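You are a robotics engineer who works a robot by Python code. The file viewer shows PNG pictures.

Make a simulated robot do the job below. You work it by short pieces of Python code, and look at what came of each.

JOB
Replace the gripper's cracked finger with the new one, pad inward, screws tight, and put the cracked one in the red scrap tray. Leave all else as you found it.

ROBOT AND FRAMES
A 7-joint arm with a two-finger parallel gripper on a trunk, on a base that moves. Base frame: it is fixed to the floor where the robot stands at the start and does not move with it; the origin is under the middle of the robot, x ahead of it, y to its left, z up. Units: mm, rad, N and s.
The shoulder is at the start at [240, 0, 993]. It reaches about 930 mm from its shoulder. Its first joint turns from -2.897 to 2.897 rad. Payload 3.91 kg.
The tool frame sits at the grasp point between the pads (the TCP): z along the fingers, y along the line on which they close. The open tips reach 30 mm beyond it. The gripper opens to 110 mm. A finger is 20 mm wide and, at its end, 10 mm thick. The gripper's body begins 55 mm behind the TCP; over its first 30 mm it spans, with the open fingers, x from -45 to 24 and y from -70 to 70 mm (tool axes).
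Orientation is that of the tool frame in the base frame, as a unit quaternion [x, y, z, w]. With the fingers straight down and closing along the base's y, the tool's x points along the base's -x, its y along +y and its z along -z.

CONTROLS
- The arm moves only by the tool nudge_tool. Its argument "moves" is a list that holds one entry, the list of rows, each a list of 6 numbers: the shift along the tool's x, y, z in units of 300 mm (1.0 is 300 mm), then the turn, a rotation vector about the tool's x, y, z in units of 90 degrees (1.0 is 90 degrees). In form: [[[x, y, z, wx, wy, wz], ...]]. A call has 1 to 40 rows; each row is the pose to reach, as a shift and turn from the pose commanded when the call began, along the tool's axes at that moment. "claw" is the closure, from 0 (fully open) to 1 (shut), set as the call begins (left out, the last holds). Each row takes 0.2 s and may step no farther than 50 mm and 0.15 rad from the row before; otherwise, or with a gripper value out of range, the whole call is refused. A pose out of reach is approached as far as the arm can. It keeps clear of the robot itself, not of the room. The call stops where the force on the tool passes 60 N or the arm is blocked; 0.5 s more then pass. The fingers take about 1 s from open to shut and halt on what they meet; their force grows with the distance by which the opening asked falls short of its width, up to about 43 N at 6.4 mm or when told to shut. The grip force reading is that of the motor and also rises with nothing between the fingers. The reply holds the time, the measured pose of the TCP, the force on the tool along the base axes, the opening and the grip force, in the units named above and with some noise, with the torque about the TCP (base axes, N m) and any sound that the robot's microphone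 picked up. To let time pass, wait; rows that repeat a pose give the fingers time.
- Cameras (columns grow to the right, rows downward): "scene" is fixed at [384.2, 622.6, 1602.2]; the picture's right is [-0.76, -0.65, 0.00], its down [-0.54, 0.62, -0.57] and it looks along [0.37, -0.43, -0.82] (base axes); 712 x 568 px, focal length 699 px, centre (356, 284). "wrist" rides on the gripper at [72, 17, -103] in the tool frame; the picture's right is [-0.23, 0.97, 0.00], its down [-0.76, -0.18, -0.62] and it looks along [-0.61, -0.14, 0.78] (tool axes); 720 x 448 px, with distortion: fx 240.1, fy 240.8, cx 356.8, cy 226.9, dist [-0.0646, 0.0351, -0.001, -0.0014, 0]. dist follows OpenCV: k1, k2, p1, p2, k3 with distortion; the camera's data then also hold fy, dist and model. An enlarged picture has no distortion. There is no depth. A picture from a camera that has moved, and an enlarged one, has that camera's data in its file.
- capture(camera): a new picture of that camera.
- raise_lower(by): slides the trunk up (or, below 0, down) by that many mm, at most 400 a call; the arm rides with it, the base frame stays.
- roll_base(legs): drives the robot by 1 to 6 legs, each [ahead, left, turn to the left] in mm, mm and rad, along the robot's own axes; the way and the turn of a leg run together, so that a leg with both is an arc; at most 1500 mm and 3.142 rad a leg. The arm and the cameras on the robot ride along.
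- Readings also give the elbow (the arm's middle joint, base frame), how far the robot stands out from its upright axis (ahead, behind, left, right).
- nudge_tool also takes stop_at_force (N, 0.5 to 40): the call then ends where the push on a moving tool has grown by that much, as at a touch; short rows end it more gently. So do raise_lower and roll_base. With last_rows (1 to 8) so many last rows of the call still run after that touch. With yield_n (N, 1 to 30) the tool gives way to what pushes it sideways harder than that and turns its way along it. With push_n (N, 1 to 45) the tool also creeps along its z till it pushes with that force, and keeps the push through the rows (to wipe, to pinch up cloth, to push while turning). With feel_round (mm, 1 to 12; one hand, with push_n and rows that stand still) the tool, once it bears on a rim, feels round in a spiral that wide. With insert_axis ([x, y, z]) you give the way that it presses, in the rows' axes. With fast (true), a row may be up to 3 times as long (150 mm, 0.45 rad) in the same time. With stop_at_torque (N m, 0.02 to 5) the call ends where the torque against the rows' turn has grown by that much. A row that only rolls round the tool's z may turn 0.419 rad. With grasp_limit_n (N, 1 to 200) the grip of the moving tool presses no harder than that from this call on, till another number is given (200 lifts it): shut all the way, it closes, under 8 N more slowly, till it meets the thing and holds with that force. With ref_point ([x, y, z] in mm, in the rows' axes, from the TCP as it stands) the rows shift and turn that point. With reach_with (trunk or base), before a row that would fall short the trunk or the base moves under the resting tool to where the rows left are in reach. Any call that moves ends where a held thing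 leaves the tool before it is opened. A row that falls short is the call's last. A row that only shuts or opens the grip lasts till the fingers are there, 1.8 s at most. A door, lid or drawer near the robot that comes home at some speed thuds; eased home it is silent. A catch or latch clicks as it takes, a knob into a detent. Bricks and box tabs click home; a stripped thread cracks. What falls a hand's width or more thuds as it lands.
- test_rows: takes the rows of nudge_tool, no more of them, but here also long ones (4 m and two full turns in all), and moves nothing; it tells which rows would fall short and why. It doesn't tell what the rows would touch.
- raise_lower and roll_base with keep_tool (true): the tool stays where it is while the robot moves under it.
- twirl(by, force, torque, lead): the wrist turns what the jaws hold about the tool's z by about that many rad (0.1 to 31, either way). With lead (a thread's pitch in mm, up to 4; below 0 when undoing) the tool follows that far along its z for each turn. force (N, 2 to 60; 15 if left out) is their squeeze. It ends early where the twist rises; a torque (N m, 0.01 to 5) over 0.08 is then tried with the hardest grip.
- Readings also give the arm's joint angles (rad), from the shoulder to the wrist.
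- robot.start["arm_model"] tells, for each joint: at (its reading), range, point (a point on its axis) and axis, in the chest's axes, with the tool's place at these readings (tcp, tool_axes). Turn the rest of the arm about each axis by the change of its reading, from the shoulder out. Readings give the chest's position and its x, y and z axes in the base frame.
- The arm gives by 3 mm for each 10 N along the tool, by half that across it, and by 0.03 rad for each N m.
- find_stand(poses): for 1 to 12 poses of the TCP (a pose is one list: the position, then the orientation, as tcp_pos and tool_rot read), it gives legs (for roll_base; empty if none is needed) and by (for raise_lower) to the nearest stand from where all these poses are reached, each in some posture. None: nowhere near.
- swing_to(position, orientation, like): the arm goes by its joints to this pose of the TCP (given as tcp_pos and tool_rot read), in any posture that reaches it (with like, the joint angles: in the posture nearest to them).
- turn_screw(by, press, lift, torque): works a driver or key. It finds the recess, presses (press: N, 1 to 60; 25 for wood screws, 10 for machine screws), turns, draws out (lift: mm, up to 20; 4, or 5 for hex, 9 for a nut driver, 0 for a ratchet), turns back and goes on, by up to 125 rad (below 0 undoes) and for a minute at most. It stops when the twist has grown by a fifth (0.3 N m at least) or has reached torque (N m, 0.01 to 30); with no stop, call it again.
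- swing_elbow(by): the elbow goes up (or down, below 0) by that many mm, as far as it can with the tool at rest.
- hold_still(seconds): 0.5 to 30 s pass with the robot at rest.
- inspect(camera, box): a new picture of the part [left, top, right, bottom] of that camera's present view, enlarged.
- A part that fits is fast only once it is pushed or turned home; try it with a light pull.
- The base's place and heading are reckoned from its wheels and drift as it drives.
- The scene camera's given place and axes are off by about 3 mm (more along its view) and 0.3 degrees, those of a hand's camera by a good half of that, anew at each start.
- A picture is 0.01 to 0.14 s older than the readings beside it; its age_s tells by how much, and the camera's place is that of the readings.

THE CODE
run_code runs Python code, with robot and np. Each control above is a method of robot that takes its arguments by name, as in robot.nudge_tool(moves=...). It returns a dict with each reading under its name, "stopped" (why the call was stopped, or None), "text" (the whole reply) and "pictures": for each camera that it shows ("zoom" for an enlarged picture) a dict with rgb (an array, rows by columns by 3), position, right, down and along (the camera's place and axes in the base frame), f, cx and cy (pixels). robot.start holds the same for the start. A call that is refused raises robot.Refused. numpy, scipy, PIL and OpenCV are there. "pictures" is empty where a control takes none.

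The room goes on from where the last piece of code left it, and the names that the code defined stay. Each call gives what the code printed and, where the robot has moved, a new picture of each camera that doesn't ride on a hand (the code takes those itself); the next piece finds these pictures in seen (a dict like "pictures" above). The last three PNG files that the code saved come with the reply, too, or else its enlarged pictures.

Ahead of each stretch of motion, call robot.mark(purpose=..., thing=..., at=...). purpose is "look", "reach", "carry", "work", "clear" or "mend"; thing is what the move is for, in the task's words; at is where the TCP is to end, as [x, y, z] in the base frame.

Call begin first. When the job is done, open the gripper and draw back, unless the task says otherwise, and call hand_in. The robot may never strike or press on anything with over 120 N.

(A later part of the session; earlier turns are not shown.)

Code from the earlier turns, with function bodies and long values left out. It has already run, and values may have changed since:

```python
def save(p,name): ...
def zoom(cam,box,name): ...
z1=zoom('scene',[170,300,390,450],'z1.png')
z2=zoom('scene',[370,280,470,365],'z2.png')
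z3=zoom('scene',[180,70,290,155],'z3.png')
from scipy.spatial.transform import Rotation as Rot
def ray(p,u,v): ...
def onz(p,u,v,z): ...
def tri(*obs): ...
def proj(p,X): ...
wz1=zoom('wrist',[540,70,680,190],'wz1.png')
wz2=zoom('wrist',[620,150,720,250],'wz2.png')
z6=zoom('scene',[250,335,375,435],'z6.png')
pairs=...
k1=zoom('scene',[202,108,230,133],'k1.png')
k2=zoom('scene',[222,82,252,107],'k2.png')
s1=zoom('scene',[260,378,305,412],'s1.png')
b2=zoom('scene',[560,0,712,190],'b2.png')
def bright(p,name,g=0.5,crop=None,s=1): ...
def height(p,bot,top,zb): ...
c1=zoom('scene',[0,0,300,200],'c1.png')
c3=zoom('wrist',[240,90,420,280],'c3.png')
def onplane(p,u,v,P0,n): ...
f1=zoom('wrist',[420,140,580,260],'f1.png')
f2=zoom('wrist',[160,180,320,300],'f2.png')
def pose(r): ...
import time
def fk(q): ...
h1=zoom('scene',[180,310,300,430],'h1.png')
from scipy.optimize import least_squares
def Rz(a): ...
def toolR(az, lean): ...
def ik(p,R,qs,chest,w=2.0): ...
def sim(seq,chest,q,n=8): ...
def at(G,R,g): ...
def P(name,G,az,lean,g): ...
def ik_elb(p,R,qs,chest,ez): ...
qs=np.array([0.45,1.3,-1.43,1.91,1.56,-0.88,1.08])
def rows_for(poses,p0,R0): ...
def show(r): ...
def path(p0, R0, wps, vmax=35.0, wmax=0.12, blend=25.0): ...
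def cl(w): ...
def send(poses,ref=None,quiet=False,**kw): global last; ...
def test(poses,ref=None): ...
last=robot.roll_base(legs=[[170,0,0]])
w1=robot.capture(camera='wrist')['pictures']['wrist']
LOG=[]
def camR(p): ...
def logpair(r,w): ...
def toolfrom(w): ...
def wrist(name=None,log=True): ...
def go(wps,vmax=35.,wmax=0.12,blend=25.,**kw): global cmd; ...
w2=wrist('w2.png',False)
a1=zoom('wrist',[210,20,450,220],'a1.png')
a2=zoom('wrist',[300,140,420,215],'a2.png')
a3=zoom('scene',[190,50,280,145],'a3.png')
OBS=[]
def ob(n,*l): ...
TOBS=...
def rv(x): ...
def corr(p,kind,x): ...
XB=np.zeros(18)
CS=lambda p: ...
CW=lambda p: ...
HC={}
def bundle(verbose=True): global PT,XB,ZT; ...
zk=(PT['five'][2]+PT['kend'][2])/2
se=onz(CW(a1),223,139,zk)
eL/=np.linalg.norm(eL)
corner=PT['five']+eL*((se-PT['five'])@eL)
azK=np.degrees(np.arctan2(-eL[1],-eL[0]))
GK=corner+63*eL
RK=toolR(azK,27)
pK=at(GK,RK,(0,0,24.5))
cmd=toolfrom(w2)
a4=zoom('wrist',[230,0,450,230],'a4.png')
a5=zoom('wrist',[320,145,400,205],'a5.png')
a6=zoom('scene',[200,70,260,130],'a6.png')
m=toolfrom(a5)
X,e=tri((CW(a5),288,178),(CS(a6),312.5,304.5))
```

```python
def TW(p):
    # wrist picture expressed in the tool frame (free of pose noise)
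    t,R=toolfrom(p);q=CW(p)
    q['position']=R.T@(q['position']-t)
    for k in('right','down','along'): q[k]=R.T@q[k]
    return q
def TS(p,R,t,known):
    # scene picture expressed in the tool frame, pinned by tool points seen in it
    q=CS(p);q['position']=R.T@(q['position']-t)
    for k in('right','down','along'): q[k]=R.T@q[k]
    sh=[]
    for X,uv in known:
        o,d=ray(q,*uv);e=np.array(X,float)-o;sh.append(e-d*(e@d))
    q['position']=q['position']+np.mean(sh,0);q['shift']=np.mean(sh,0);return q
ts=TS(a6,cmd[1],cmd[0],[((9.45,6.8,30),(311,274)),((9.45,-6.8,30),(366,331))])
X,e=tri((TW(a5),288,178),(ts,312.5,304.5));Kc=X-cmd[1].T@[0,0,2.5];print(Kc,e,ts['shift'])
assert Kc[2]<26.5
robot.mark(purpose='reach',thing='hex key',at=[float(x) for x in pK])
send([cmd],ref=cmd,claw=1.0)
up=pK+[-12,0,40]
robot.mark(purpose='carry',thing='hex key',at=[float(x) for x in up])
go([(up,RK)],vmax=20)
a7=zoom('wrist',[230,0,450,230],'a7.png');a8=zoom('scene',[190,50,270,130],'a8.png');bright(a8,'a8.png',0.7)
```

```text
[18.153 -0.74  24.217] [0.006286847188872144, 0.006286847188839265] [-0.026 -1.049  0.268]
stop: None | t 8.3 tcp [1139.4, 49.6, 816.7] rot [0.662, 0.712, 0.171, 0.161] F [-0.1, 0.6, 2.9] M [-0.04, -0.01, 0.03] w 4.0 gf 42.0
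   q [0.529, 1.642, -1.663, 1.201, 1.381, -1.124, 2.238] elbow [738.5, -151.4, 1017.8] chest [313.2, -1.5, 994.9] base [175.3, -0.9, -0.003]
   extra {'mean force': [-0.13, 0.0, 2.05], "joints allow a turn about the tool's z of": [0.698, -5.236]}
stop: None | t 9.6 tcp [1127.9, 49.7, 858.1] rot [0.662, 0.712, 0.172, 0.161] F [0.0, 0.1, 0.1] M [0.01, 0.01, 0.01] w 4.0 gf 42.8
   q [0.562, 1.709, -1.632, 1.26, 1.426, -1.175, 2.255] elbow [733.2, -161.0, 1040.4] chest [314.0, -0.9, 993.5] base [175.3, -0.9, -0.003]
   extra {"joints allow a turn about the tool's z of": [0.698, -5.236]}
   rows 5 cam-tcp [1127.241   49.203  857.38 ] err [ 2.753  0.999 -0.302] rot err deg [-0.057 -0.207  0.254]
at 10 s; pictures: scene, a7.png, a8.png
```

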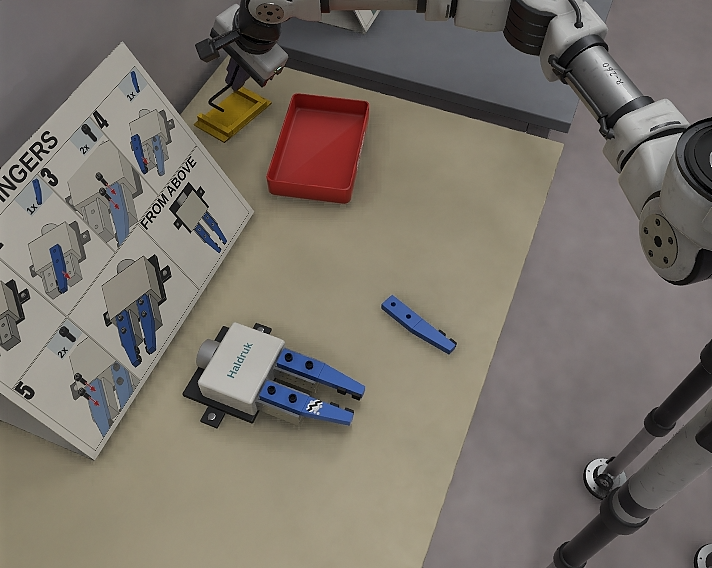

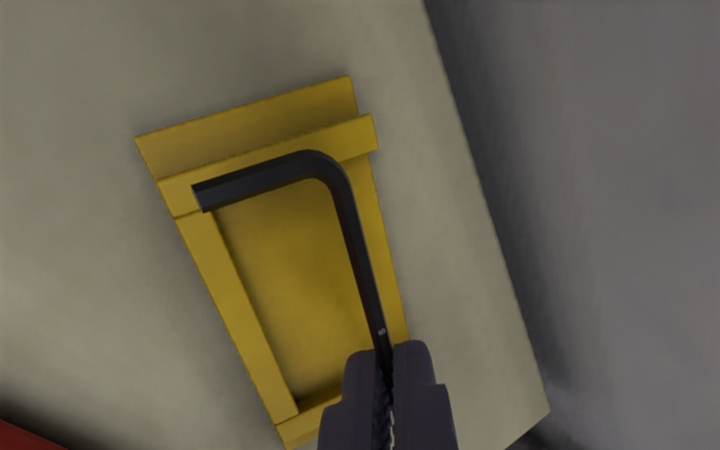

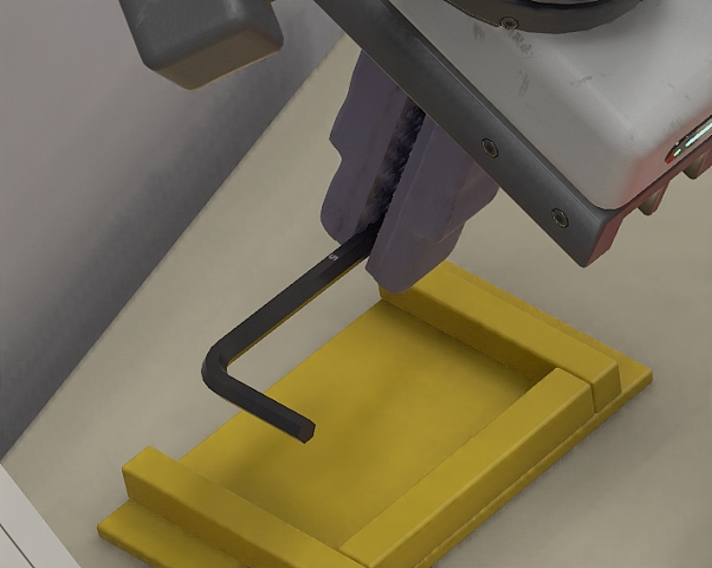

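```python
def fkpose(r):
    a,B,_=fk(r['joint angles']);C=np.array(r['chest axes']).T
    return np.array(r['chest position'])+C@a,C@B
ERR=[]
def go(wps,vmax=35.,wmax=0.12,blend=25.,raw=False,**kw):
    global cmd,wl
    ps=wps if raw else path(*cmd,wps,vmax,wmax,blend);assert len(ps)<=40,len(ps)
    r=send(ps,ref=cmd,**kw)
    wl=wrist();m=toolfrom(wl);t=pose(r);f=fkpose(r)
    mp=(m[0]+t[0])/2;mR=Rot.from_matrix([m[1],t[1]]).mean().as_matrix()
    if r['stopped']: cmd=(mp,mR)
    else: cmd=(np.array(wps[-1][0],float),wps[-1][1]);ERR.append(mp-cmd[0])
    print('   rows',len(ps),'err cam',m[0]-wps[-1][0],'tcp',t[0]-wps[-1][0],'fk',f[0]-wps[-1][0],'rot err deg',np.degrees(Rot.from_matrix(m[1]@wps[-1][1].T).as_rotvec()),np.degrees(Rot.from_matrix(t[1]@wps[-1][1].T).as_rotvec()))
    return r
cmd=(cmd[0]+[2.8,1.3,0],Rot.from_rotvec(np.radians([-0.06,-0.2,0.26])).as_matrix()@cmd[1])
PICK=(pK+[2.8,1.3,0],cmd[1].copy())
zh=ZT+44
SA=onz(CS(s1),180.5,192.5,ZT+49);SB=onz(CS(s1),516,321,ZT+49);U=(SA-SB)/np.linalg.norm(SA-SB);V=np.cross([0,0,1],U);azU=np.degrees(np.arctan2(U[1],U[0]))
print(SA,SB,np.linalg.norm(SA-SB),azU)
uv=lambda X:np.array([(X-SA)@U,(X-SA)@V,X[2]])
HCn=[uv(onz(CS(h1),u,v,zh)) for u,v in [(322,54),(571,142),(410,444),(154,343)]];print(HCn)
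vR=(HCn[0][1]+HCn[1][1])/2
GH=SA+U*60+V*(vR-15);GH[2]=zh+2.5
RH=toolR(azU+93,28)
hov=at(GH+[0,0,25],RH,(0,0,24.2));print(GH,hov)
wps=[(np.array([900,70,885.]),toolR(100,28)),(hov,RH)]
test(path(*cmd,wps,blend=60),cmd)
robot.mark(purpose='carry',thing='hex key',at=[float(x) for x in hov])
go(wps,blend=60)
a9=zoom('wrist',[150,0,510,225],'a9.png')
```

```text
[702.475 401.481 829.074] [675.816 392.47  829.074] 28.14145629205719 18.67533846966606
[array([ 89.807, -69.553, 824.074]), array([ 15.261, -70.36 , 824.074]), array([ 15.205,  24.326, 824.074]), array([ 88.996,  24.068, 824.074])]
[786.52  340.21  826.574] [775.962 336.014 872.941]
every row is in reach
stop: None | t 13.5 tcp [774.6, 337.6, 872.4] rot [0.547, 0.801, 0.201, 0.134] F [0.0, -0.6, -0.3] M [-0.03, 0.01, -0.02] w 4.0 gf 42.9
   q [0.206, 1.489, -1.356, 2.126, 1.117, -1.752, 3.012] elbow [773.8, -40.7, 971.6] chest [314.2, -0.3, 994.5] base [175.3, -0.9, -0.003]
   extra {"joints allow a turn about the tool's z of": [0.175, -6.109]}
   rows 17 err cam [-1.196  1.283  0.168] tcp [-1.362  1.586 -0.541] fk [0.7   1.933 0.656] rot err deg [ 0.296  0.253 -0.173] [ 0.267  0.139 -0.259]
at 13 s; pictures: scene, a9.png
```

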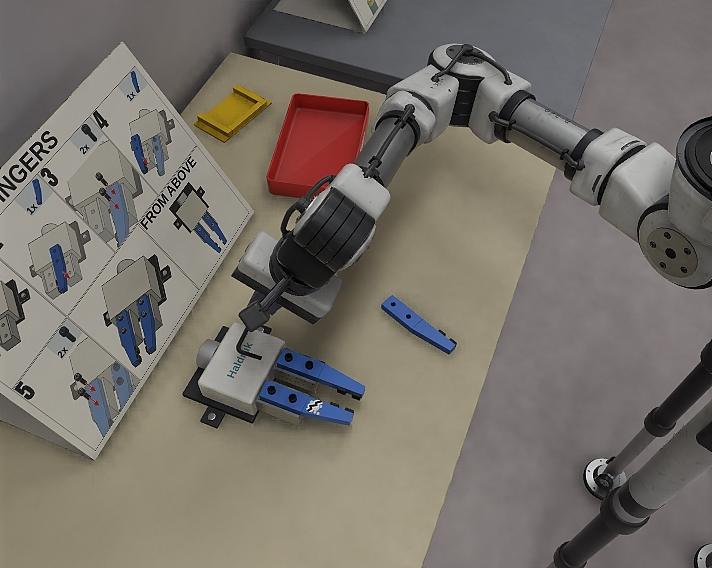

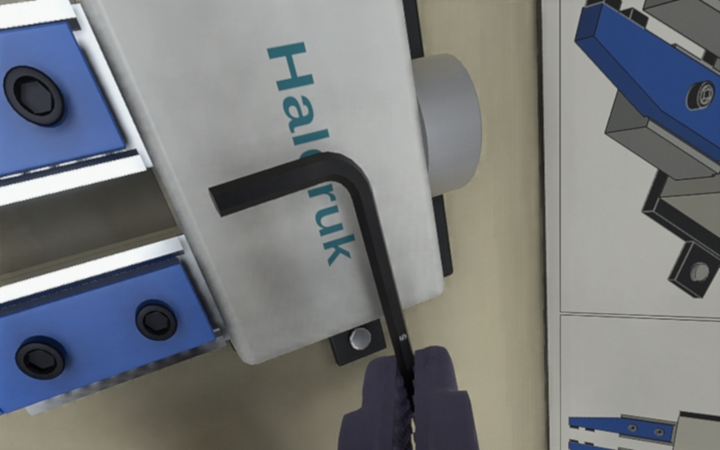

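```python
e1=zoom('wrist',[50,0,370,200],'e1.png')
e2=zoom('scene',[215,330,275,390],'e2.png')
e3=zoom('wrist',[250,0,410,150],'e3.png')
hovcmd=cmd
print(proj(CW(e1),SA),proj(CW(e1),SB))
```

```text
[269.008 125.827] [ 92.206 160.707]
at 13 s; pictures: e1.png, e2.png, e3.png
```

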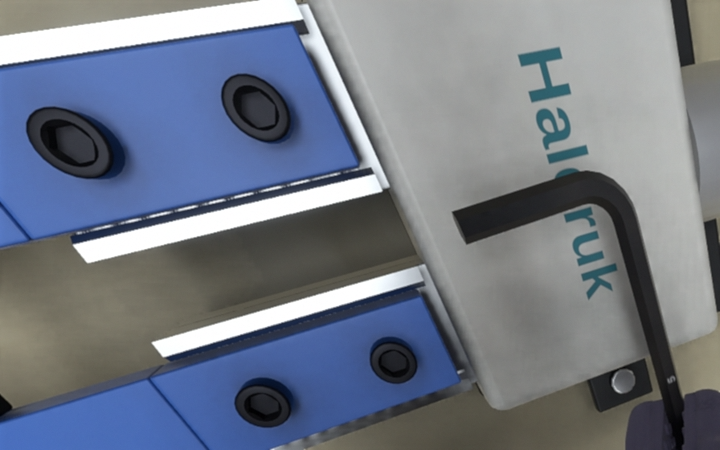

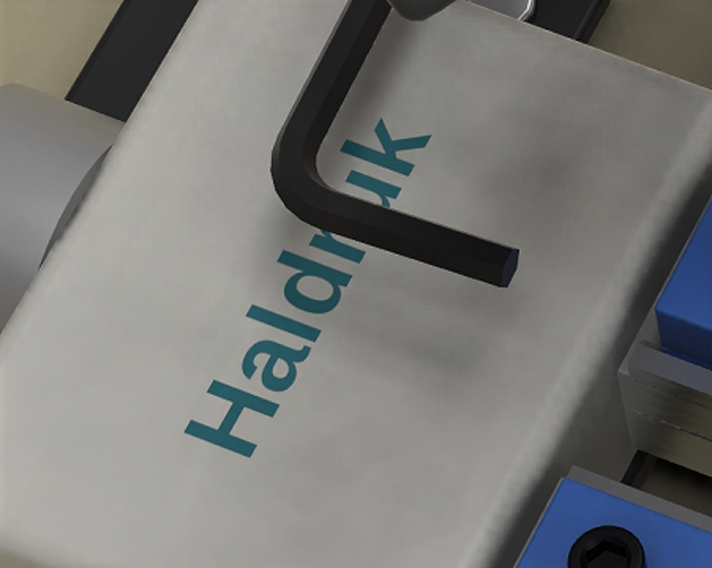

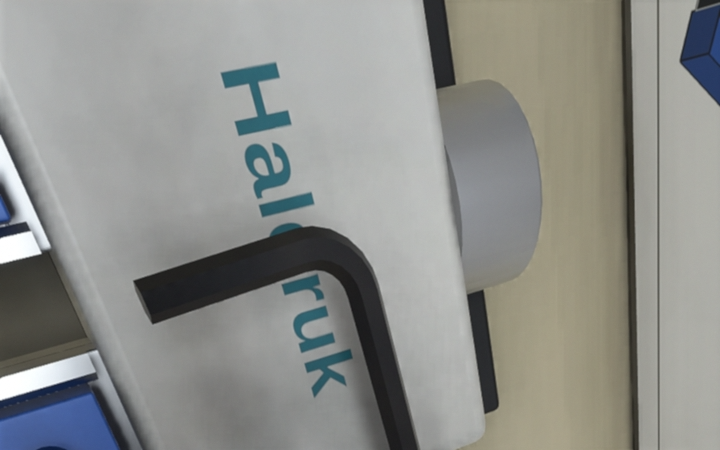

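```python
ob('SA',('s',s1,180.5,192.5),('w',e1,255,107.5))
ob('SB',('s',s1,516,321),('w',e1,69.5,143))
ob('SC',('s',z6,219.5,123),('w',e1,393.5,362.5))
ob('SD',('s',z6,337,166.5),('w',e1,263,405.5))
ob('H1',('s',e2,183.5,432),('w',e3,276.5,62))
ob('H2',('s',e2,250,458),('w',e3,220,72))
ob('k1',('s',e2,432,135),('w',e3,314,398))
ob('k2',('s',e2,382,117),('w',e3,347,387))
ob('cf_root_in',('s',s1,110,54),('w',e1,360,165))
ob('cf_mid_in',('s',z6,335,348),('w',e1,29,239))
ob('of_root_out',('s',z6,194,77),('w',e1,461,381))
ob('of_mid_in',('s',z6,388,244),('w',e1,149,378))
ob('bolt',('w',e1,623,381))
ob('ktip_hov',('s',e2,510,268),('w',e3,144,302))
ST={}
def skey(p): return tuple(np.round(p['position'],1))
def corr2(p,kind,x,st_=None):
    q=corr(p,kind,x)
    if kind!='s' and st_ is not None:
        q['position']=q['position']+st_[:3];D=rv(st_[3:])
        for k in('right','down','along'): q[k]=D@q[k]
    return q
DC=[('SA','SB',28,.1),('SC','SD',28,.1),('nf_hole2','nf_hole_root',28,.1)]
SAMEZ=[['SA','SB','SC','SD'],['H1','H2','k1','k2'],['cf_root_in','cf_mid_in','of_root_out','of_mid_in']]
def bundle(verbose=True):
    global XB,PT,ZT,ST
    names=sorted({o[0] for o in OBS});sts=sorted({skey(o[2]) for o in OBS if o[1]!='s'});ns=len(sts)
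    X0=np.array([PT[n] if n in PT else tri(*[(corr(o[2],o[1],XB),o[3],o[4]) for o in OBS if o[0]==n])[0] for n in names])
    def f(y):
        x=y[:18];sv=dict(zip(sts,y[19:19+6*ns].reshape(-1,6)));X=dict(zip(names,y[19+6*ns:].reshape(-1,3)));r=[];cache={}
        def cc(p,k):
            if (id(p),k) not in cache: cache[id(p),k]=corr2(p,k,x,None if k=='s' else sv[skey(p)])
            return cache[id(p),k]
        for n,k,p,u,v in OBS: r+=list((proj(cc(p,k),X[n])-[u,v])/1.2)
        for sx,sy,w,k,p,tp,u,v in TOBS:
            t,R=tp if tp is not None else toolfrom(p)
            r+=list((proj(corr(p,k,x),t+R@[sx*(9.5+x[15]),sy*(w/2+0.8+x[16]),30+x[17]])-[u,v])/(1.5 if tp is None else 6))
        for n,(h,s_) in HC.items(): r.append((X[n][2]-y[18]-h)/s_)
        for a,b,d,s_ in DC: r.append((np.linalg.norm(X[a]-X[b])-d)/s_)
        for g in SAMEZ: r+=[(X[n][2]-np.mean([X[k][2] for k in g]))/.2 for n in g]
        sig=np.r_[[3,3,4],[.005]*3,[1.8]*3,[.003]*3,3,3,.004,.7,.4,.3]
        return np.r_[r,x/sig,y[19:19+6*ns]/np.tile([.9]*3+[.002]*3,ns)]
    s=least_squares(f,np.r_[XB,ZT,np.ravel([ST.get(k,np.zeros(6)) for k in sts]),X0.ravel()],x_scale='jac',max_nfev=6)
    XB=s.x[:18];ZT=s.x[18];ST=dict(zip(sts,s.x[19:19+6*ns].reshape(-1,6)));PT=dict(zip(names,s.x[19+6*ns:].reshape(-1,3)))
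    if verbose:
        print('x',XB,'ZT',ZT,'rms',np.sqrt(np.mean(s.fun**2)));print(np.array(list(ST.values())))
        res=s.fun[:2*len(OBS)].reshape(-1,2)
        print('big',[(o[0],o[1],np.round(r,1)) for o,r in zip(OBS,res) if np.abs(r).max()>1.8])
t0=time.time();bundle();print(time.time()-t0)
for n in ['SA','SB','SC','SD','H1','H2','k1','k2','cf_root_in','cf_mid_in','of_root_out','of_mid_in','bolt','ktip_hov','five']: print(n,PT[n])
print(cmd[1].T@(PT['ktip_hov']-cmd[0]))
```

```text
x [ 0.715 -3.084 -5.522 -0.001  0.005  0.     1.536  0.09   0.267  0.001
 -0.    -0.001 -0.094 -0.615 -0.002 -0.023  0.072 -0.034] ZT 779.7680258734404 rms 0.3977167643793658
[[-0.072  0.222  0.69   0.    -0.    -0.   ]
 [-0.297 -0.262  0.1   -0.     0.    -0.   ]
 [-0.434 -0.305 -0.233 -0.    -0.    -0.001]
 [ 0.463  0.17  -0.209  0.    -0.    -0.   ]]
big [('tback', 's', array([-1.9, -0.4]))]
1.3771770000457764
SA [701.124 403.474 832.903]
SB [674.605 394.482 832.853]
SC [716.496 358.112 832.829]
SD [689.979 349.141 832.809]
H1 [758.347 424.182 825.535]
H2 [749.117 421.133 825.541]
k1 [765.586 372.24  825.533]
k2 [772.615 374.663 825.527]
cf_root_in [716.029 396.958 826.831]
cf_mid_in [662.83  379.065 826.997]
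of_root_out [731.255 351.554 826.879]
of_mid_in [671.319 353.829 826.842]
bolt [792.653 338.299 787.503]
ktip_hov [731.146 387.965 852.371]
five [1146.841   66.939  798.034]
[ 64.83  -29.488   7.618]
at 13 s; pictures: none, as the robot has not moved
```

```python
SA,SB=PT['SA'].copy(),PT['SB'].copy();U=(SA-SB);U[2]=0;U/=np.linalg.norm(U);V=np.cross([0,0,1],U);azU=np.degrees(np.arctan2(U[1],U[0]))
def rebase(dp,dr=(0,0,0)):
    global cmd
    cmd=(cmd[0]+dp,rv(np.radians(dr))@cmd[1])
rebase([-1.4,1.3,-0.2],(0.28,0.2,-0.22))
zh=825.5
GH=SA+U*60+V*(-86);GH[2]=zh+2.7
azH=azU+93;RH=toolR(azH,29.5);pH=at(GH,RH,(0,0,24.2))
swing=[(at(GH,toolR(azH,l),(0,0,s)),toolR(azH,l)) for l,s in zip(np.linspace(29.5,-30,13)[1:],np.linspace(24.2,15,13)[1:])]
test([(pH,RH)]+swing,cmd)
robot.mark(purpose='carry',thing='hex key',at=[float(x) for x in pH])
go([(pH,RH)],vmax=8)
a10=zoom('wrist',[50,0,450,250],'a10.png');a11=zoom('scene',[215,310,295,390],'a11.png')
```

```text
every row is in reach
stop: None | t 14.7 tcp [777.9, 336.3, 849.3] rot [0.541, 0.802, 0.208, 0.144] F [-0.2, -0.5, 1.2] M [0.06, 0.05, -0.03] w 4.0 gf 43.2
   q [0.216, 1.445, -1.401, 2.145, 1.037, -1.74, 3.005] elbow [771.6, -43.5, 952.6] chest [312.5, -1.9, 994.1] base [175.3, -0.9, -0.003]
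   extra {"joints allow a turn about the tool's z of": [0.175, -6.109]}
   rows 5 err cam [ 1.793 -0.363  0.908] tcp [ 3.407 -0.584  0.037] fk [ 1.926 -1.285  1.419] rot err deg [-0.291  0.151  0.143] [-0.386  0.052  0.176]
at 15 s; pictures: scene, a10.png, a11.png
```

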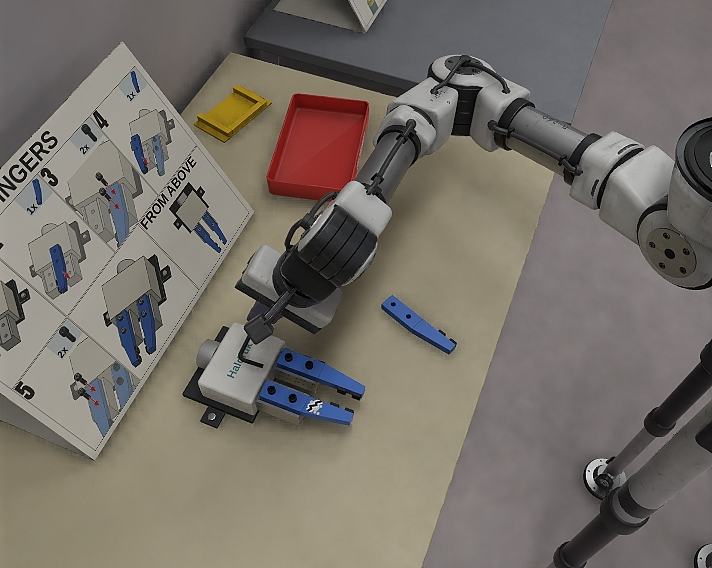

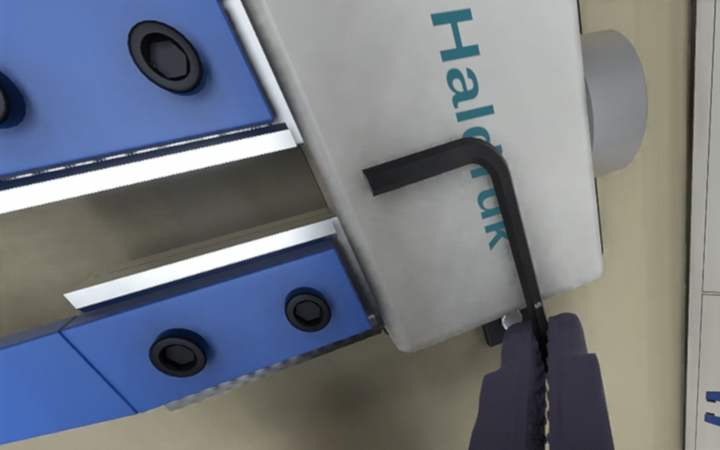

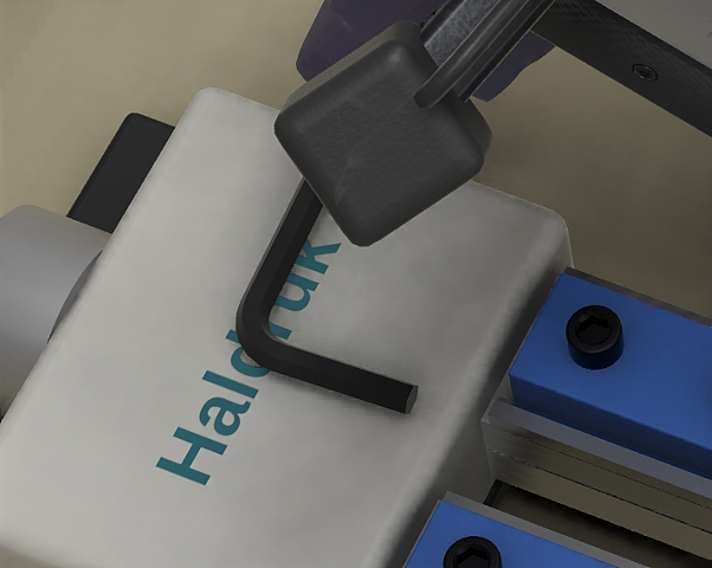

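```python
ob('SA',('w',a10,164.5,55));ob('SC',('w',a10,307.5,311.5));ob('SD',('w',a10,178,356.5));ob('H1',('w',a10,470,5));ob('H2',('w',a10,430,13));ob('cf_root_in',('w',a10,274,120));ob('of_mid_in',('w',a10,61,331))
ob('ktip_lay',('s',a11,413,399),('w',a10,368.5,183))
bundle();print(PT['ktip_lay'],PT['H1'],PT['SA'],PT['SB'],PT['cf_root_in'])
CW2=lambda p:corr2(p,'w',XB,ST.get(skey(p)))
uv=lambda X:np.array([(X-PT['SA'])@U,(X-PT['SA'])@V,X[2]])
print('tip',uv(PT['ktip_lay']),'five',uv(onz(CW2(a10),538,305,830.5)),'edge',uv(onz(CW2(a10),470,324,823)),uv(onz(CW2(a10),570,291,823)),uv(onz(CS(a11),260,103,824.5)))
```

```text
x [ 0.94  -3.057 -5.179 -0.001  0.005  0.     1.561  0.105  0.278  0.001
 -0.001 -0.001 -0.069 -0.448 -0.002 -0.021  0.072 -0.036] ZT 779.7872788131168 rms 0.4086103290535557
[[-0.09   0.235  0.701  0.    -0.    -0.   ]
 [-0.302 -0.247  0.092 -0.     0.    -0.   ]
 [-0.12  -0.348 -0.428 -0.     0.    -0.001]
 [-0.454 -0.079  0.124  0.    -0.001 -0.   ]
 [ 0.533  0.216 -0.196  0.    -0.    -0.   ]]
big [('tback', 's', array([-1.9, -0.4]))]
[733.228 386.846 827.933] [758.261 424.496 826.134] [701.135 403.761 833.383] [674.633 394.746 833.295] [716.09  397.154 827.13 ]
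tip [ 24.962 -26.325 827.933] five [ 60.383 -69.692 830.5  ] edge [ 39.295 -70.545 823.   ] [ 76.491 -72.742 823.   ] [ 78.408 -71.386 824.5  ]
at 15 s; pictures: none, as the robot has not moved
```

```python
rebase([1.4,-0.5,0.2],(-0.2,0,0.1))
SA,SB=PT['SA'].copy(),PT['SB'].copy()
zh=825.8
five=SA+U*60.4+V*(-69.7);five[2]=zh+2.5
xH=toolR(azH,0)[:,0];GH=five-xH*18
tt=np.r_[0.04,0.11,np.linspace(0.21,0.89,8),0.96,1]
swing=[(at(GH,toolR(azH,29.5-59.5*t),(0,0,24.2-9.2*t)),toolR(azH,29.5-59.5*t)) for t in tt]
robot.mark(purpose='reach',thing='hex key',at=[float(x) for x in swing[-1][0]])
go([cmd]+swing,raw=True,claw=cl(19))
a12=zoom('wrist',[150,0,550,250],'a12.png');a13=zoom('scene',[215,300,295,380],'a13.png');a14=zoom('wrist',[310,140,410,215],'a14.png');bright(a14,'a14.png',.7)
```

```text
stop: None | t 18.0 tcp [796.4, 345.0, 840.5] rot [0.543, 0.799, -0.214, -0.144] F [-0.3, 0.5, 0.3] M [-0.04, 0.0, -0.01] w 19.1 gf 0.2
   q [-0.026, 1.494, -1.412, 1.316, 1.915, -1.988, 2.649] elbow [772.0, 44.1, 976.5] chest [312.6, -1.1, 995.1] base [175.3, -0.9, -0.003]
   extra {"joints allow a turn about the tool's z of": [0.873, -5.585]}
   rows 13 err cam [ 2.355  1.633 -1.394] tcp [ 2.05   1.796 -0.79 ] fk [ 1.053  0.376 -1.995] rot err deg [-0.002  0.034 -0.033] [-0.085 -0.143 -0.095]
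at 18 s; pictures: scene, a12.png, a13.png, a14.png
```

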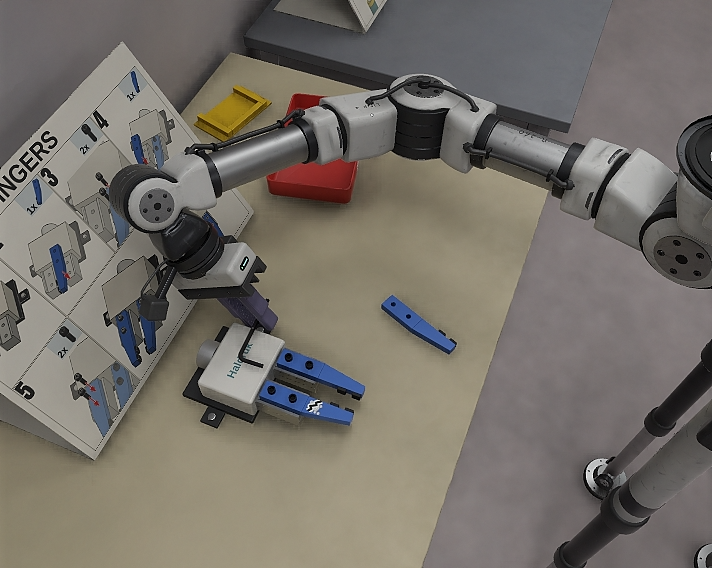

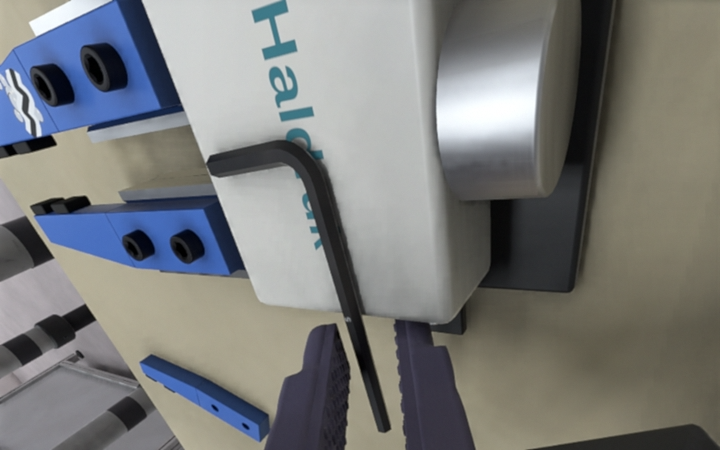

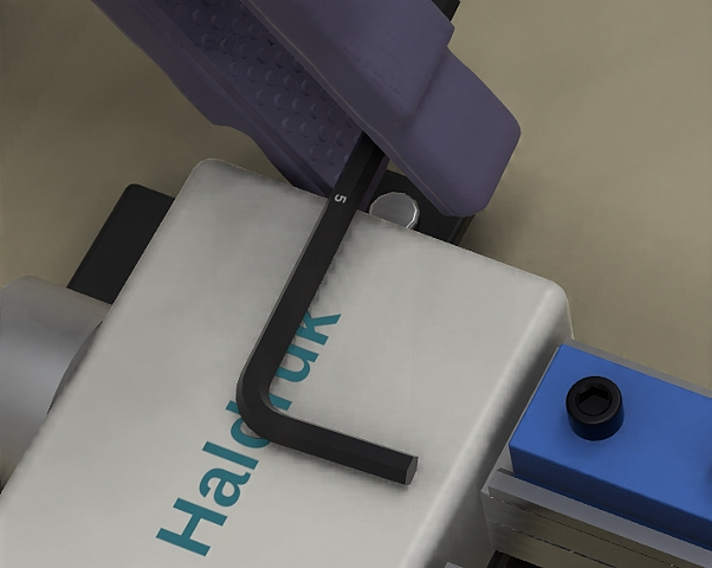

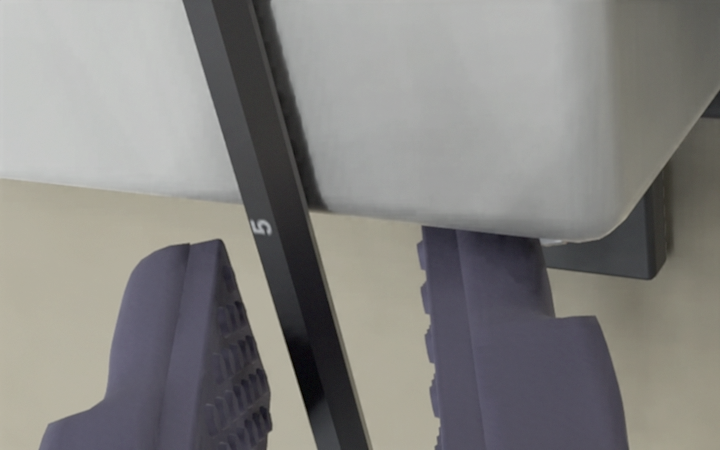

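```python
ob('SA',('w',a12,94,67));ob('SB',('w',a12,43.5,86));ob('SC',('w',a12,181.5,249));ob('SD',('w',a12,132.5,248.5));ob('ktip_lay',('w',a12,211,166))
ob('five_lay',('s',a13,340.5,198.5),('w',a14,261.5,228),('w',a10,538,305))
ob('nf_hole2',('w',a12,215.5,408));ob('nf_hole_root',('w',a12,245,426))
ob('of_root_out',('w',a12,229,275));ob('cf_root_in',('w',a12,161,109))
bundle()
for n in ['SA','SB','SC','SD','H1','cf_root_in','five_lay','ktip_lay','nf_hole2','nf_hole_root']: print(n,PT[n])
def toolbest(p):
    # tool pose of a wrist station after the fit
    q=CW2(p);t=TW(p);R=camR(q)@camR(t).T;return q['position']-R@t['position'],R
m=toolbest(a12);print(m[0]-cmd[0],m[1].T@(PT['five_lay']-[0,0,2.5]-m[0]),m[1].T@(PT['ktip_lay']-m[0]))
```

```text
x [ 1.311 -2.592 -5.362 -0.001  0.005  0.     1.438  0.172  0.537  0.001
 -0.    -0.001  0.051 -0.14  -0.003 -0.031  0.037  0.045] ZT 779.3056975126532 rms 0.43136898274264446
[[-0.113  0.221  0.721  0.    -0.    -0.   ]
 [-0.274 -0.236  0.089 -0.     0.    -0.   ]
 [ 0.043 -0.022 -0.415 -0.     0.    -0.001]
 [-0.286  0.221  0.221  0.    -0.001 -0.   ]
 [-0.649 -0.657 -0.005 -0.     0.001 -0.   ]
 [ 0.784  0.144 -0.29   0.    -0.    -0.   ]]
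big [('tback', 's', array([-2. , -0.4]))]
SA [701.475 404.065 833.278]
SB [674.98  395.037 833.18 ]
SC [716.833 358.637 833.08 ]
SD [690.332 349.616 833.108]
H1 [758.539 424.755 826.152]
cf_root_in [716.377 397.434 827.203]
five_lay [780.847 357.635 830.449]
ktip_lay [733.209 387.356 828.798]
nf_hole2 [654.699 193.787 791.27 ]
nf_hole_root [682.644 192.045 791.347]
[ 1.628  0.967 -1.355] [18.099 -1.852 14.93 ] [ 63.318 -31.076  30.885]
at 18 s; pictures: none, as the robot has not moved
```

```python
SA,SB=PT['SA'].copy(),PT['SB'].copy();U=(SA-SB);U[2]=0;U/=np.linalg.norm(U);V=np.cross([0,0,1],U);azU=np.degrees(np.arctan2(U[1],U[0]));print(azU)
tipg=np.array([63.3,-28.7,31.5])
for dz in (0,80):
  ch=np.array(last['chest position'])+[0,0,dz]
  for nm,Sx in (('A',SA),('B',SB)):
    for az in (138.8,155,170,185,198.8,215,230,245):
        n,p,R=P('u',Sx-[0,0,4],az,60,tipg)
        q,e,el=ik_elb(p,R,qs,ch,ch[2]-20);print(dz,nm,az,np.round(q,2),'%.1f'%e,np.round(el),np.round(fk(q)[2][5]+ch))
```

```text
18.816066900277946
0 A 138.8 [ 0.43  1.52 -1.63  2.46  0.48 -1.24  2.94] 0.0 [ 754. -118.  975.] [624. 219. 972.]
0 A 155 [ 0.53  1.52 -1.62  2.37  0.65 -0.85  2.61] 0.0 [ 741. -151.  975.] [678. 205. 972.]
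0 A 170 [ 0.54  1.52 -1.61  2.23  1.04 -0.59  2.12] 0.0 [ 739. -156.  975.] [731. 206. 972.]
0 A 185 [ 0.49  1.52 -1.6   2.06  1.66 -0.53  1.4 ] 0.0 [ 746. -140.  975.] [781. 220. 972.]
0 A 198.8 [ 0.41  1.52 -1.59  1.89  2.12 -0.65  0.85] 0.0 [ 757. -111.  975.] [823. 244. 972.]
0 A 215 [ 0.28  1.52 -1.58  1.68  2.4  -0.9   0.47] 0.0 [768. -65. 975.] [863. 284. 972.]
0 A 230 [ 0.13  1.51 -1.57  1.48  2.51 -1.16  0.25] 0.0 [774. -13. 975.] [888. 330. 972.]
0 A 245 [-0.03  1.51 -1.55  1.28  2.55 -1.43  0.08] 0.0 [771.  43. 975.] [901. 381. 972.]
0 B 138.8 [ 0.42  1.52 -1.64  2.54  0.46 -1.31  2.99] 0.0 [ 755. -115.  975.] [597. 210. 972.]
0 B 155 [ 0.54  1.52 -1.63  2.45  0.61 -0.91  2.67] 0.0 [ 739. -155.  975.] [652. 196. 972.]
0 B 170 [ 0.57  1.52 -1.62  2.32  0.96 -0.62  2.21] 0.0 [ 735. -164.  975.] [704. 197. 972.]
0 B 185 [ 0.52  1.52 -1.61  2.16  1.55 -0.52  1.52] 0.0 [ 741. -151.  975.] [755. 211. 972.]
0 B 198.8 [ 0.44  1.52 -1.6   1.99  2.05 -0.62  0.93] 0.0 [ 752. -124.  975.] [796. 235. 972.]
0 B 215 [ 0.32  1.52 -1.58  1.79  2.36 -0.85  0.52] 0.0 [765. -79. 975.] [836. 275. 972.]
0 B 230 [ 0.18  1.52 -1.57  1.6   2.49 -1.1   0.29] 0.0 [773. -30. 975.] [862. 321. 972.]
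0 B 245 [ 0.03  1.51 -1.56  1.41  2.55 -1.35  0.12] 0.0 [773.  25. 975.] [874. 372. 972.]
80 A 138.8 [ 0.43  1.42 -1.86  2.42  0.22 -1.18  3.  ] 0.0 [ 749. -118. 1011.] [624. 219. 972.]
80 A 155 [ 0.49  1.55 -1.88  2.32  0.32 -0.74  2.86] 0.0 [ 746. -141. 1055.] [678. 205. 972.]
80 A 170 [ 0.51  1.54 -1.85  2.19  0.68 -0.42  2.38] 0.0 [ 743. -146. 1055.] [731. 206. 972.]
80 A 185 [ 0.46  1.54 -1.83  2.02  1.65 -0.31  1.32] 0.0 [ 750. -131. 1055.] [781. 220. 972.]
80 A 198.8 [ 0.38  1.54 -1.81  1.85  2.3  -0.48  0.58] 0.0 [ 759. -102. 1055.] [823. 244. 972.]
80 A 215 [ 0.25  1.54 -1.8   1.64  2.57 -0.78  0.22] 0.0 [ 770.  -55. 1055.] [863. 284. 972.]
80 A 230 [ 0.1   1.54 -1.8   1.44  2.66 -1.05  0.02] 0.0 [ 774.   -3. 1055.] [888. 330. 972.]
80 A 245 [-0.06  1.54 -1.81  1.23  2.7  -1.32 -0.13] 0.0 [ 770.   54. 1055.] [901. 381. 972.]
80 B 138.8 [ 0.43  1.38 -1.88  2.49  0.18 -1.26  3.  ] 0.0 [ 746. -119.  998.] [597. 210. 972.]
80 B 155 [ 0.5   1.55 -1.91  2.4   0.27 -0.8   2.91] 0.0 [ 744. -144. 1055.] [652. 196. 972.]
80 B 170 [ 0.53  1.54 -1.87  2.27  0.57 -0.47  2.49] 0.0 [ 740. -154. 1055.] [704. 197. 972.]
80 B 185 [ 0.49  1.54 -1.84  2.11  1.44 -0.31  1.52] 0.0 [ 746. -141. 1055.] [755. 211. 972.]
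80 B 198.8 [ 0.41  1.54 -1.82  1.95  2.2  -0.44  0.69] 0.0 [ 756. -115. 1055.] [796. 235. 972.]
80 B 215 [ 0.29  1.54 -1.81  1.75  2.52 -0.72  0.27] 0.0 [ 767.  -70. 1055.] [836. 275. 972.]
80 B 230 [ 0.15  1.54 -1.8   1.56  2.63 -0.99  0.07] 0.0 [ 773.  -20. 1055.] [862. 321. 972.]
80 B 245 [-0.    1.54 -1.8   1.37  2.67 -1.25 -0.09] 0.0 [ 772.   35. 1055.] [874. 372. 972.]
at 18 s; pictures: none, as the robot has not moved
```

```python
cmd=(cmd[0]+[1.6,1.0,-1.2],cmd[1])
RT=cmd[1].copy();pT=cmd[0]-1.9*RT[:,1]
robot.mark(purpose='reach',thing='hex key',at=[float(x) for x in pT])
go([(pT,RT)]*4,raw=True,claw=1.0)
assert 3<last['gripper_width']<5.5
def usepose(tip,az,lean=60):
    R=toolR(az,lean);return at(tip,R,tipg),R
hv=usepose(SA+[0,0,11],azU+120)
Rm=toolR(azH+3,-20);mid=(at(GH+[0,0,35],Rm,(0,0,15)),Rm)
ps=path(*cmd,[mid,hv],blend=20)
print(np.round([p+R@tipg for p,R in ps]))
test(ps,cmd)
robot.mark(purpose='carry',thing='hex key',at=[float(x) for x in hv[0]])
go([mid,hv],blend=20)
u1=zoom('wrist',[130,0,490,225],'u1.png')
c=proj(CW(wl),cmd[0]+cmd[1]@tipg);print(c)
u2=zoom('wrist',[int(c[0])-50,max(0,int(c[1])-35),int(c[0])+50,int(c[1])+35],'u2.png');bright(u2,'u2.png',.6)
u3=zoom('scene',[245,360,305,410],'u3.png');bright(u3,'u3.png',.6)
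```

```text
stop: None | t 18.9 tcp [795.2, 343.4, 842.2] rot [0.542, 0.8, -0.214, -0.145] F [0.4, -0.2, -0.3] M [0.02, 0.0, -0.01] w 3.8 gf 42.4
   q [-0.017, 1.517, -1.442, 1.325, 1.943, -1.965, 2.644] elbow [770.2, 36.8, 983.4] chest [313.0, -1.0, 996.8] base [175.3, -0.9, -0.003]
   extra {'mean force': [-0.25, 0.14, 0.08], "joints allow a turn about the tool's z of": [0.349, -5.585]}
   rows 4 err cam [ 0.618 -0.126 -0.766] tcp [ 0.779 -0.195  1.16 ] fk [ 0.601 -1.443  0.404] rot err deg [-0.115  0.029 -0.016] [ 0.019 -0.043  0.034]
[[733. 387. 834.]
 [732. 385. 847.]
 [730. 385. 856.]
 [726. 385. 855.]
 [723. 386. 853.]
 [721. 387. 851.]
 [718. 388. 849.]
 [716. 390. 848.]
 [713. 391. 846.]
 [711. 393. 845.]
 [709. 395. 845.]
 [707. 397. 844.]
 [705. 399. 844.]
 [703. 402. 844.]
 [702. 403. 844.]
 [701. 404. 844.]]
every row is in reach
stop: None | t 22.5 tcp [740.1, 352.2, 884.5] rot [0.305, 0.809, 0.469, 0.177] F [0.0, 0.3, -0.6] M [-0.03, 0.0, 0.0] w 4.0 gf 42.8
   q [0.424, 1.337, -1.522, 2.473, 0.496, -1.353, 2.754] elbow [742.6, -112.9, 911.6] chest [313.5, -0.6, 995.6] base [175.3, -0.9, -0.003]
   extra {"joints allow a turn about the tool's z of": [1.222, -6.283]}
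   rows 16 err cam [-2.108 -0.393 -0.851] tcp [-0.5   -0.453 -0.383] fk [-1.143 -0.111 -0.805] rot err deg [ 0.075 -0.087  0.054] [ 0.147 -0.152 -0.14 ]
[276.605  92.767]
at 23 s; pictures: scene, u1.png, u2.png, u3.png
```

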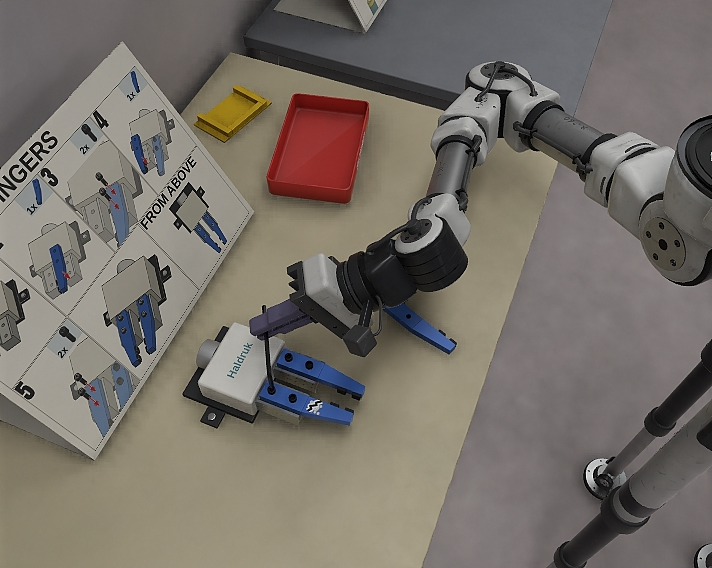

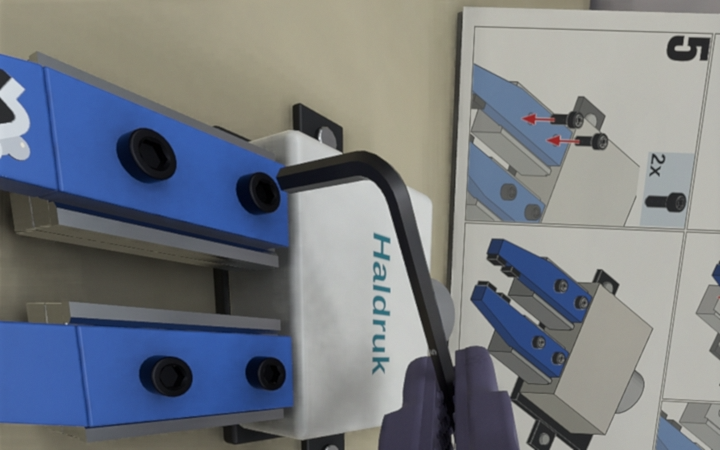

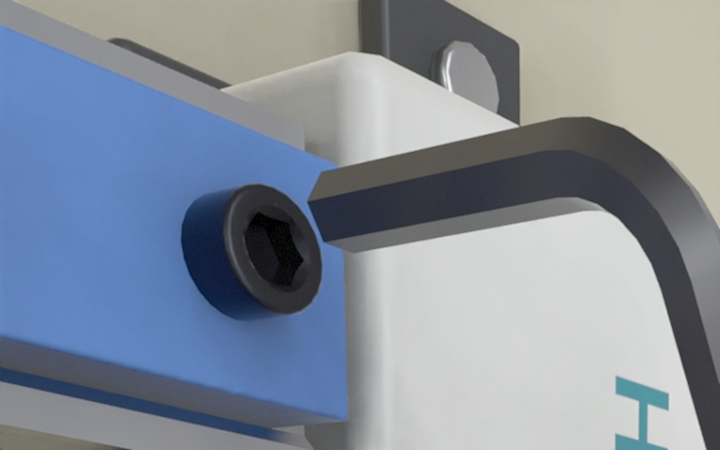

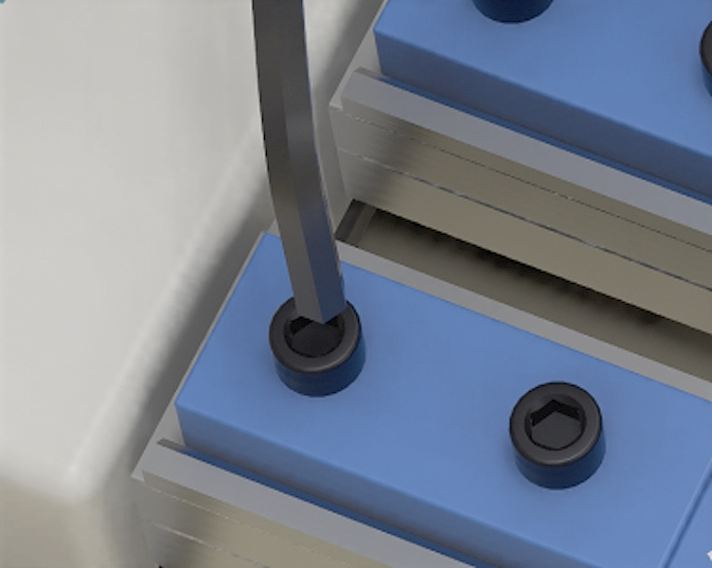

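```python
ob('SA',('w',u2,273.5,249),('s',u3,315.5,334));ob('SB',('w',u1,153,155),('s',u3,555.5,425.5));ob('SC',('w',u1,271.5,374));ob('SD',('w',u1,172.5,376.5))
ob('H1',('w',u2,669,392));ob('H2',('w',u2,616,375));ob('cf_root_in',('w',u2,348,420));ob('cf_mid_in',('w',u1,60,192));ob('of_root_out',('w',u1,293,407));ob('of_mid_in',('w',u1,79,338));ob('k1',('w',u1,371,376));ob('k2',('w',u1,385,374))
ob('tipA',('w',u2,337.5,211.5),('s',u3,320,298))
bundle()
for n in ['SA','SB','H1','cf_root_in','tipA']: print(n,PT[n])
m=toolbest(u2);print('off',PT['tipA']-PT['SA'],'tool err',m[0]-cmd[0],np.degrees(Rot.from_matrix(m[1]@cmd[1].T).as_rotvec()),'tip in tool',m[1].T@(PT['tipA']-m[0]))
# key pose in the tool frame from the wrist close-up: x toward the bend, z along the short arm
tw=TW(u2);Rk0=Rot.from_rotvec([np.radians(60),0,0]).as_matrix();print(Rk0[:,2])
def kv(y,i,h=0,r=2.887):
    R=rv(y[3:6])@Rk0;a=np.radians(60*i);return y[:3]+R@[r*np.cos(a),r*np.sin(a),-h]
y0=np.r_[m[1].T@(PT['tipA']-m[0]),0,0,0]
for i in range(6): print(i,proj(tw,kv(y0,i)),proj(tw,kv(y0,i,22)))
bright(u2,'u2c.png',.6,(290,100,650,280),3)
```

```text
x [ 1.27  -2.27  -5.95  -0.002  0.005  0.     1.761  0.101  0.704  0.001
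 -0.003 -0.001  0.183 -0.287 -0.002 -0.019  0.037  0.049] ZT 779.3253680367544 rms 0.6117813610626697
[[-0.097  0.179  0.573 -0.     0.    -0.   ]
 [-0.313  0.157  0.283  0.001 -0.    -0.004]
 [-0.279 -0.291  0.115 -0.001  0.    -0.   ]
 [ 0.033 -0.215 -0.512 -0.     0.     0.001]
 [-0.315  0.082  0.141  0.    -0.001  0.001]
 [-0.617 -0.728 -0.047 -0.     0.001 -0.001]
 [ 0.913  0.309 -0.271  0.    -0.     0.   ]]
big [('tback', 's', array([-1.9, -0.5])), ('of_mid_in', 'w', array([1.2, 2. ])), ('of_mid_in', 'w', array([0.7, 1.8])), ('of_mid_in', 'w', array([-1.7, -5.7]))]
SA [701.468 403.971 833.035]
SB [674.993 394.936 832.927]
H1 [758.566 424.647 825.746]
cf_root_in [716.314 397.391 827.158]
tipA [699.083 404.018 844.216]
off [-2.385  0.046 11.181] tool err [-2.367 -0.632 -0.547] [ 0.121 -0.094 -0.183] tip in tool [ 63.739 -28.263  31.378]
[ 0.    -0.866  0.5  ]
0 [322.015 170.845] [527.06  123.301]
1 [352.517 183.084] [556.174 137.911]
2 [368.229 223.322] [570.202 183.087]
3 [354.514 252.113] [556.236 214.665]
4 [324.35  241.416] [527.437 201.964]
5 [307.547 200.392] [512.267 155.785]
at 23 s; pictures: u2c.png
```

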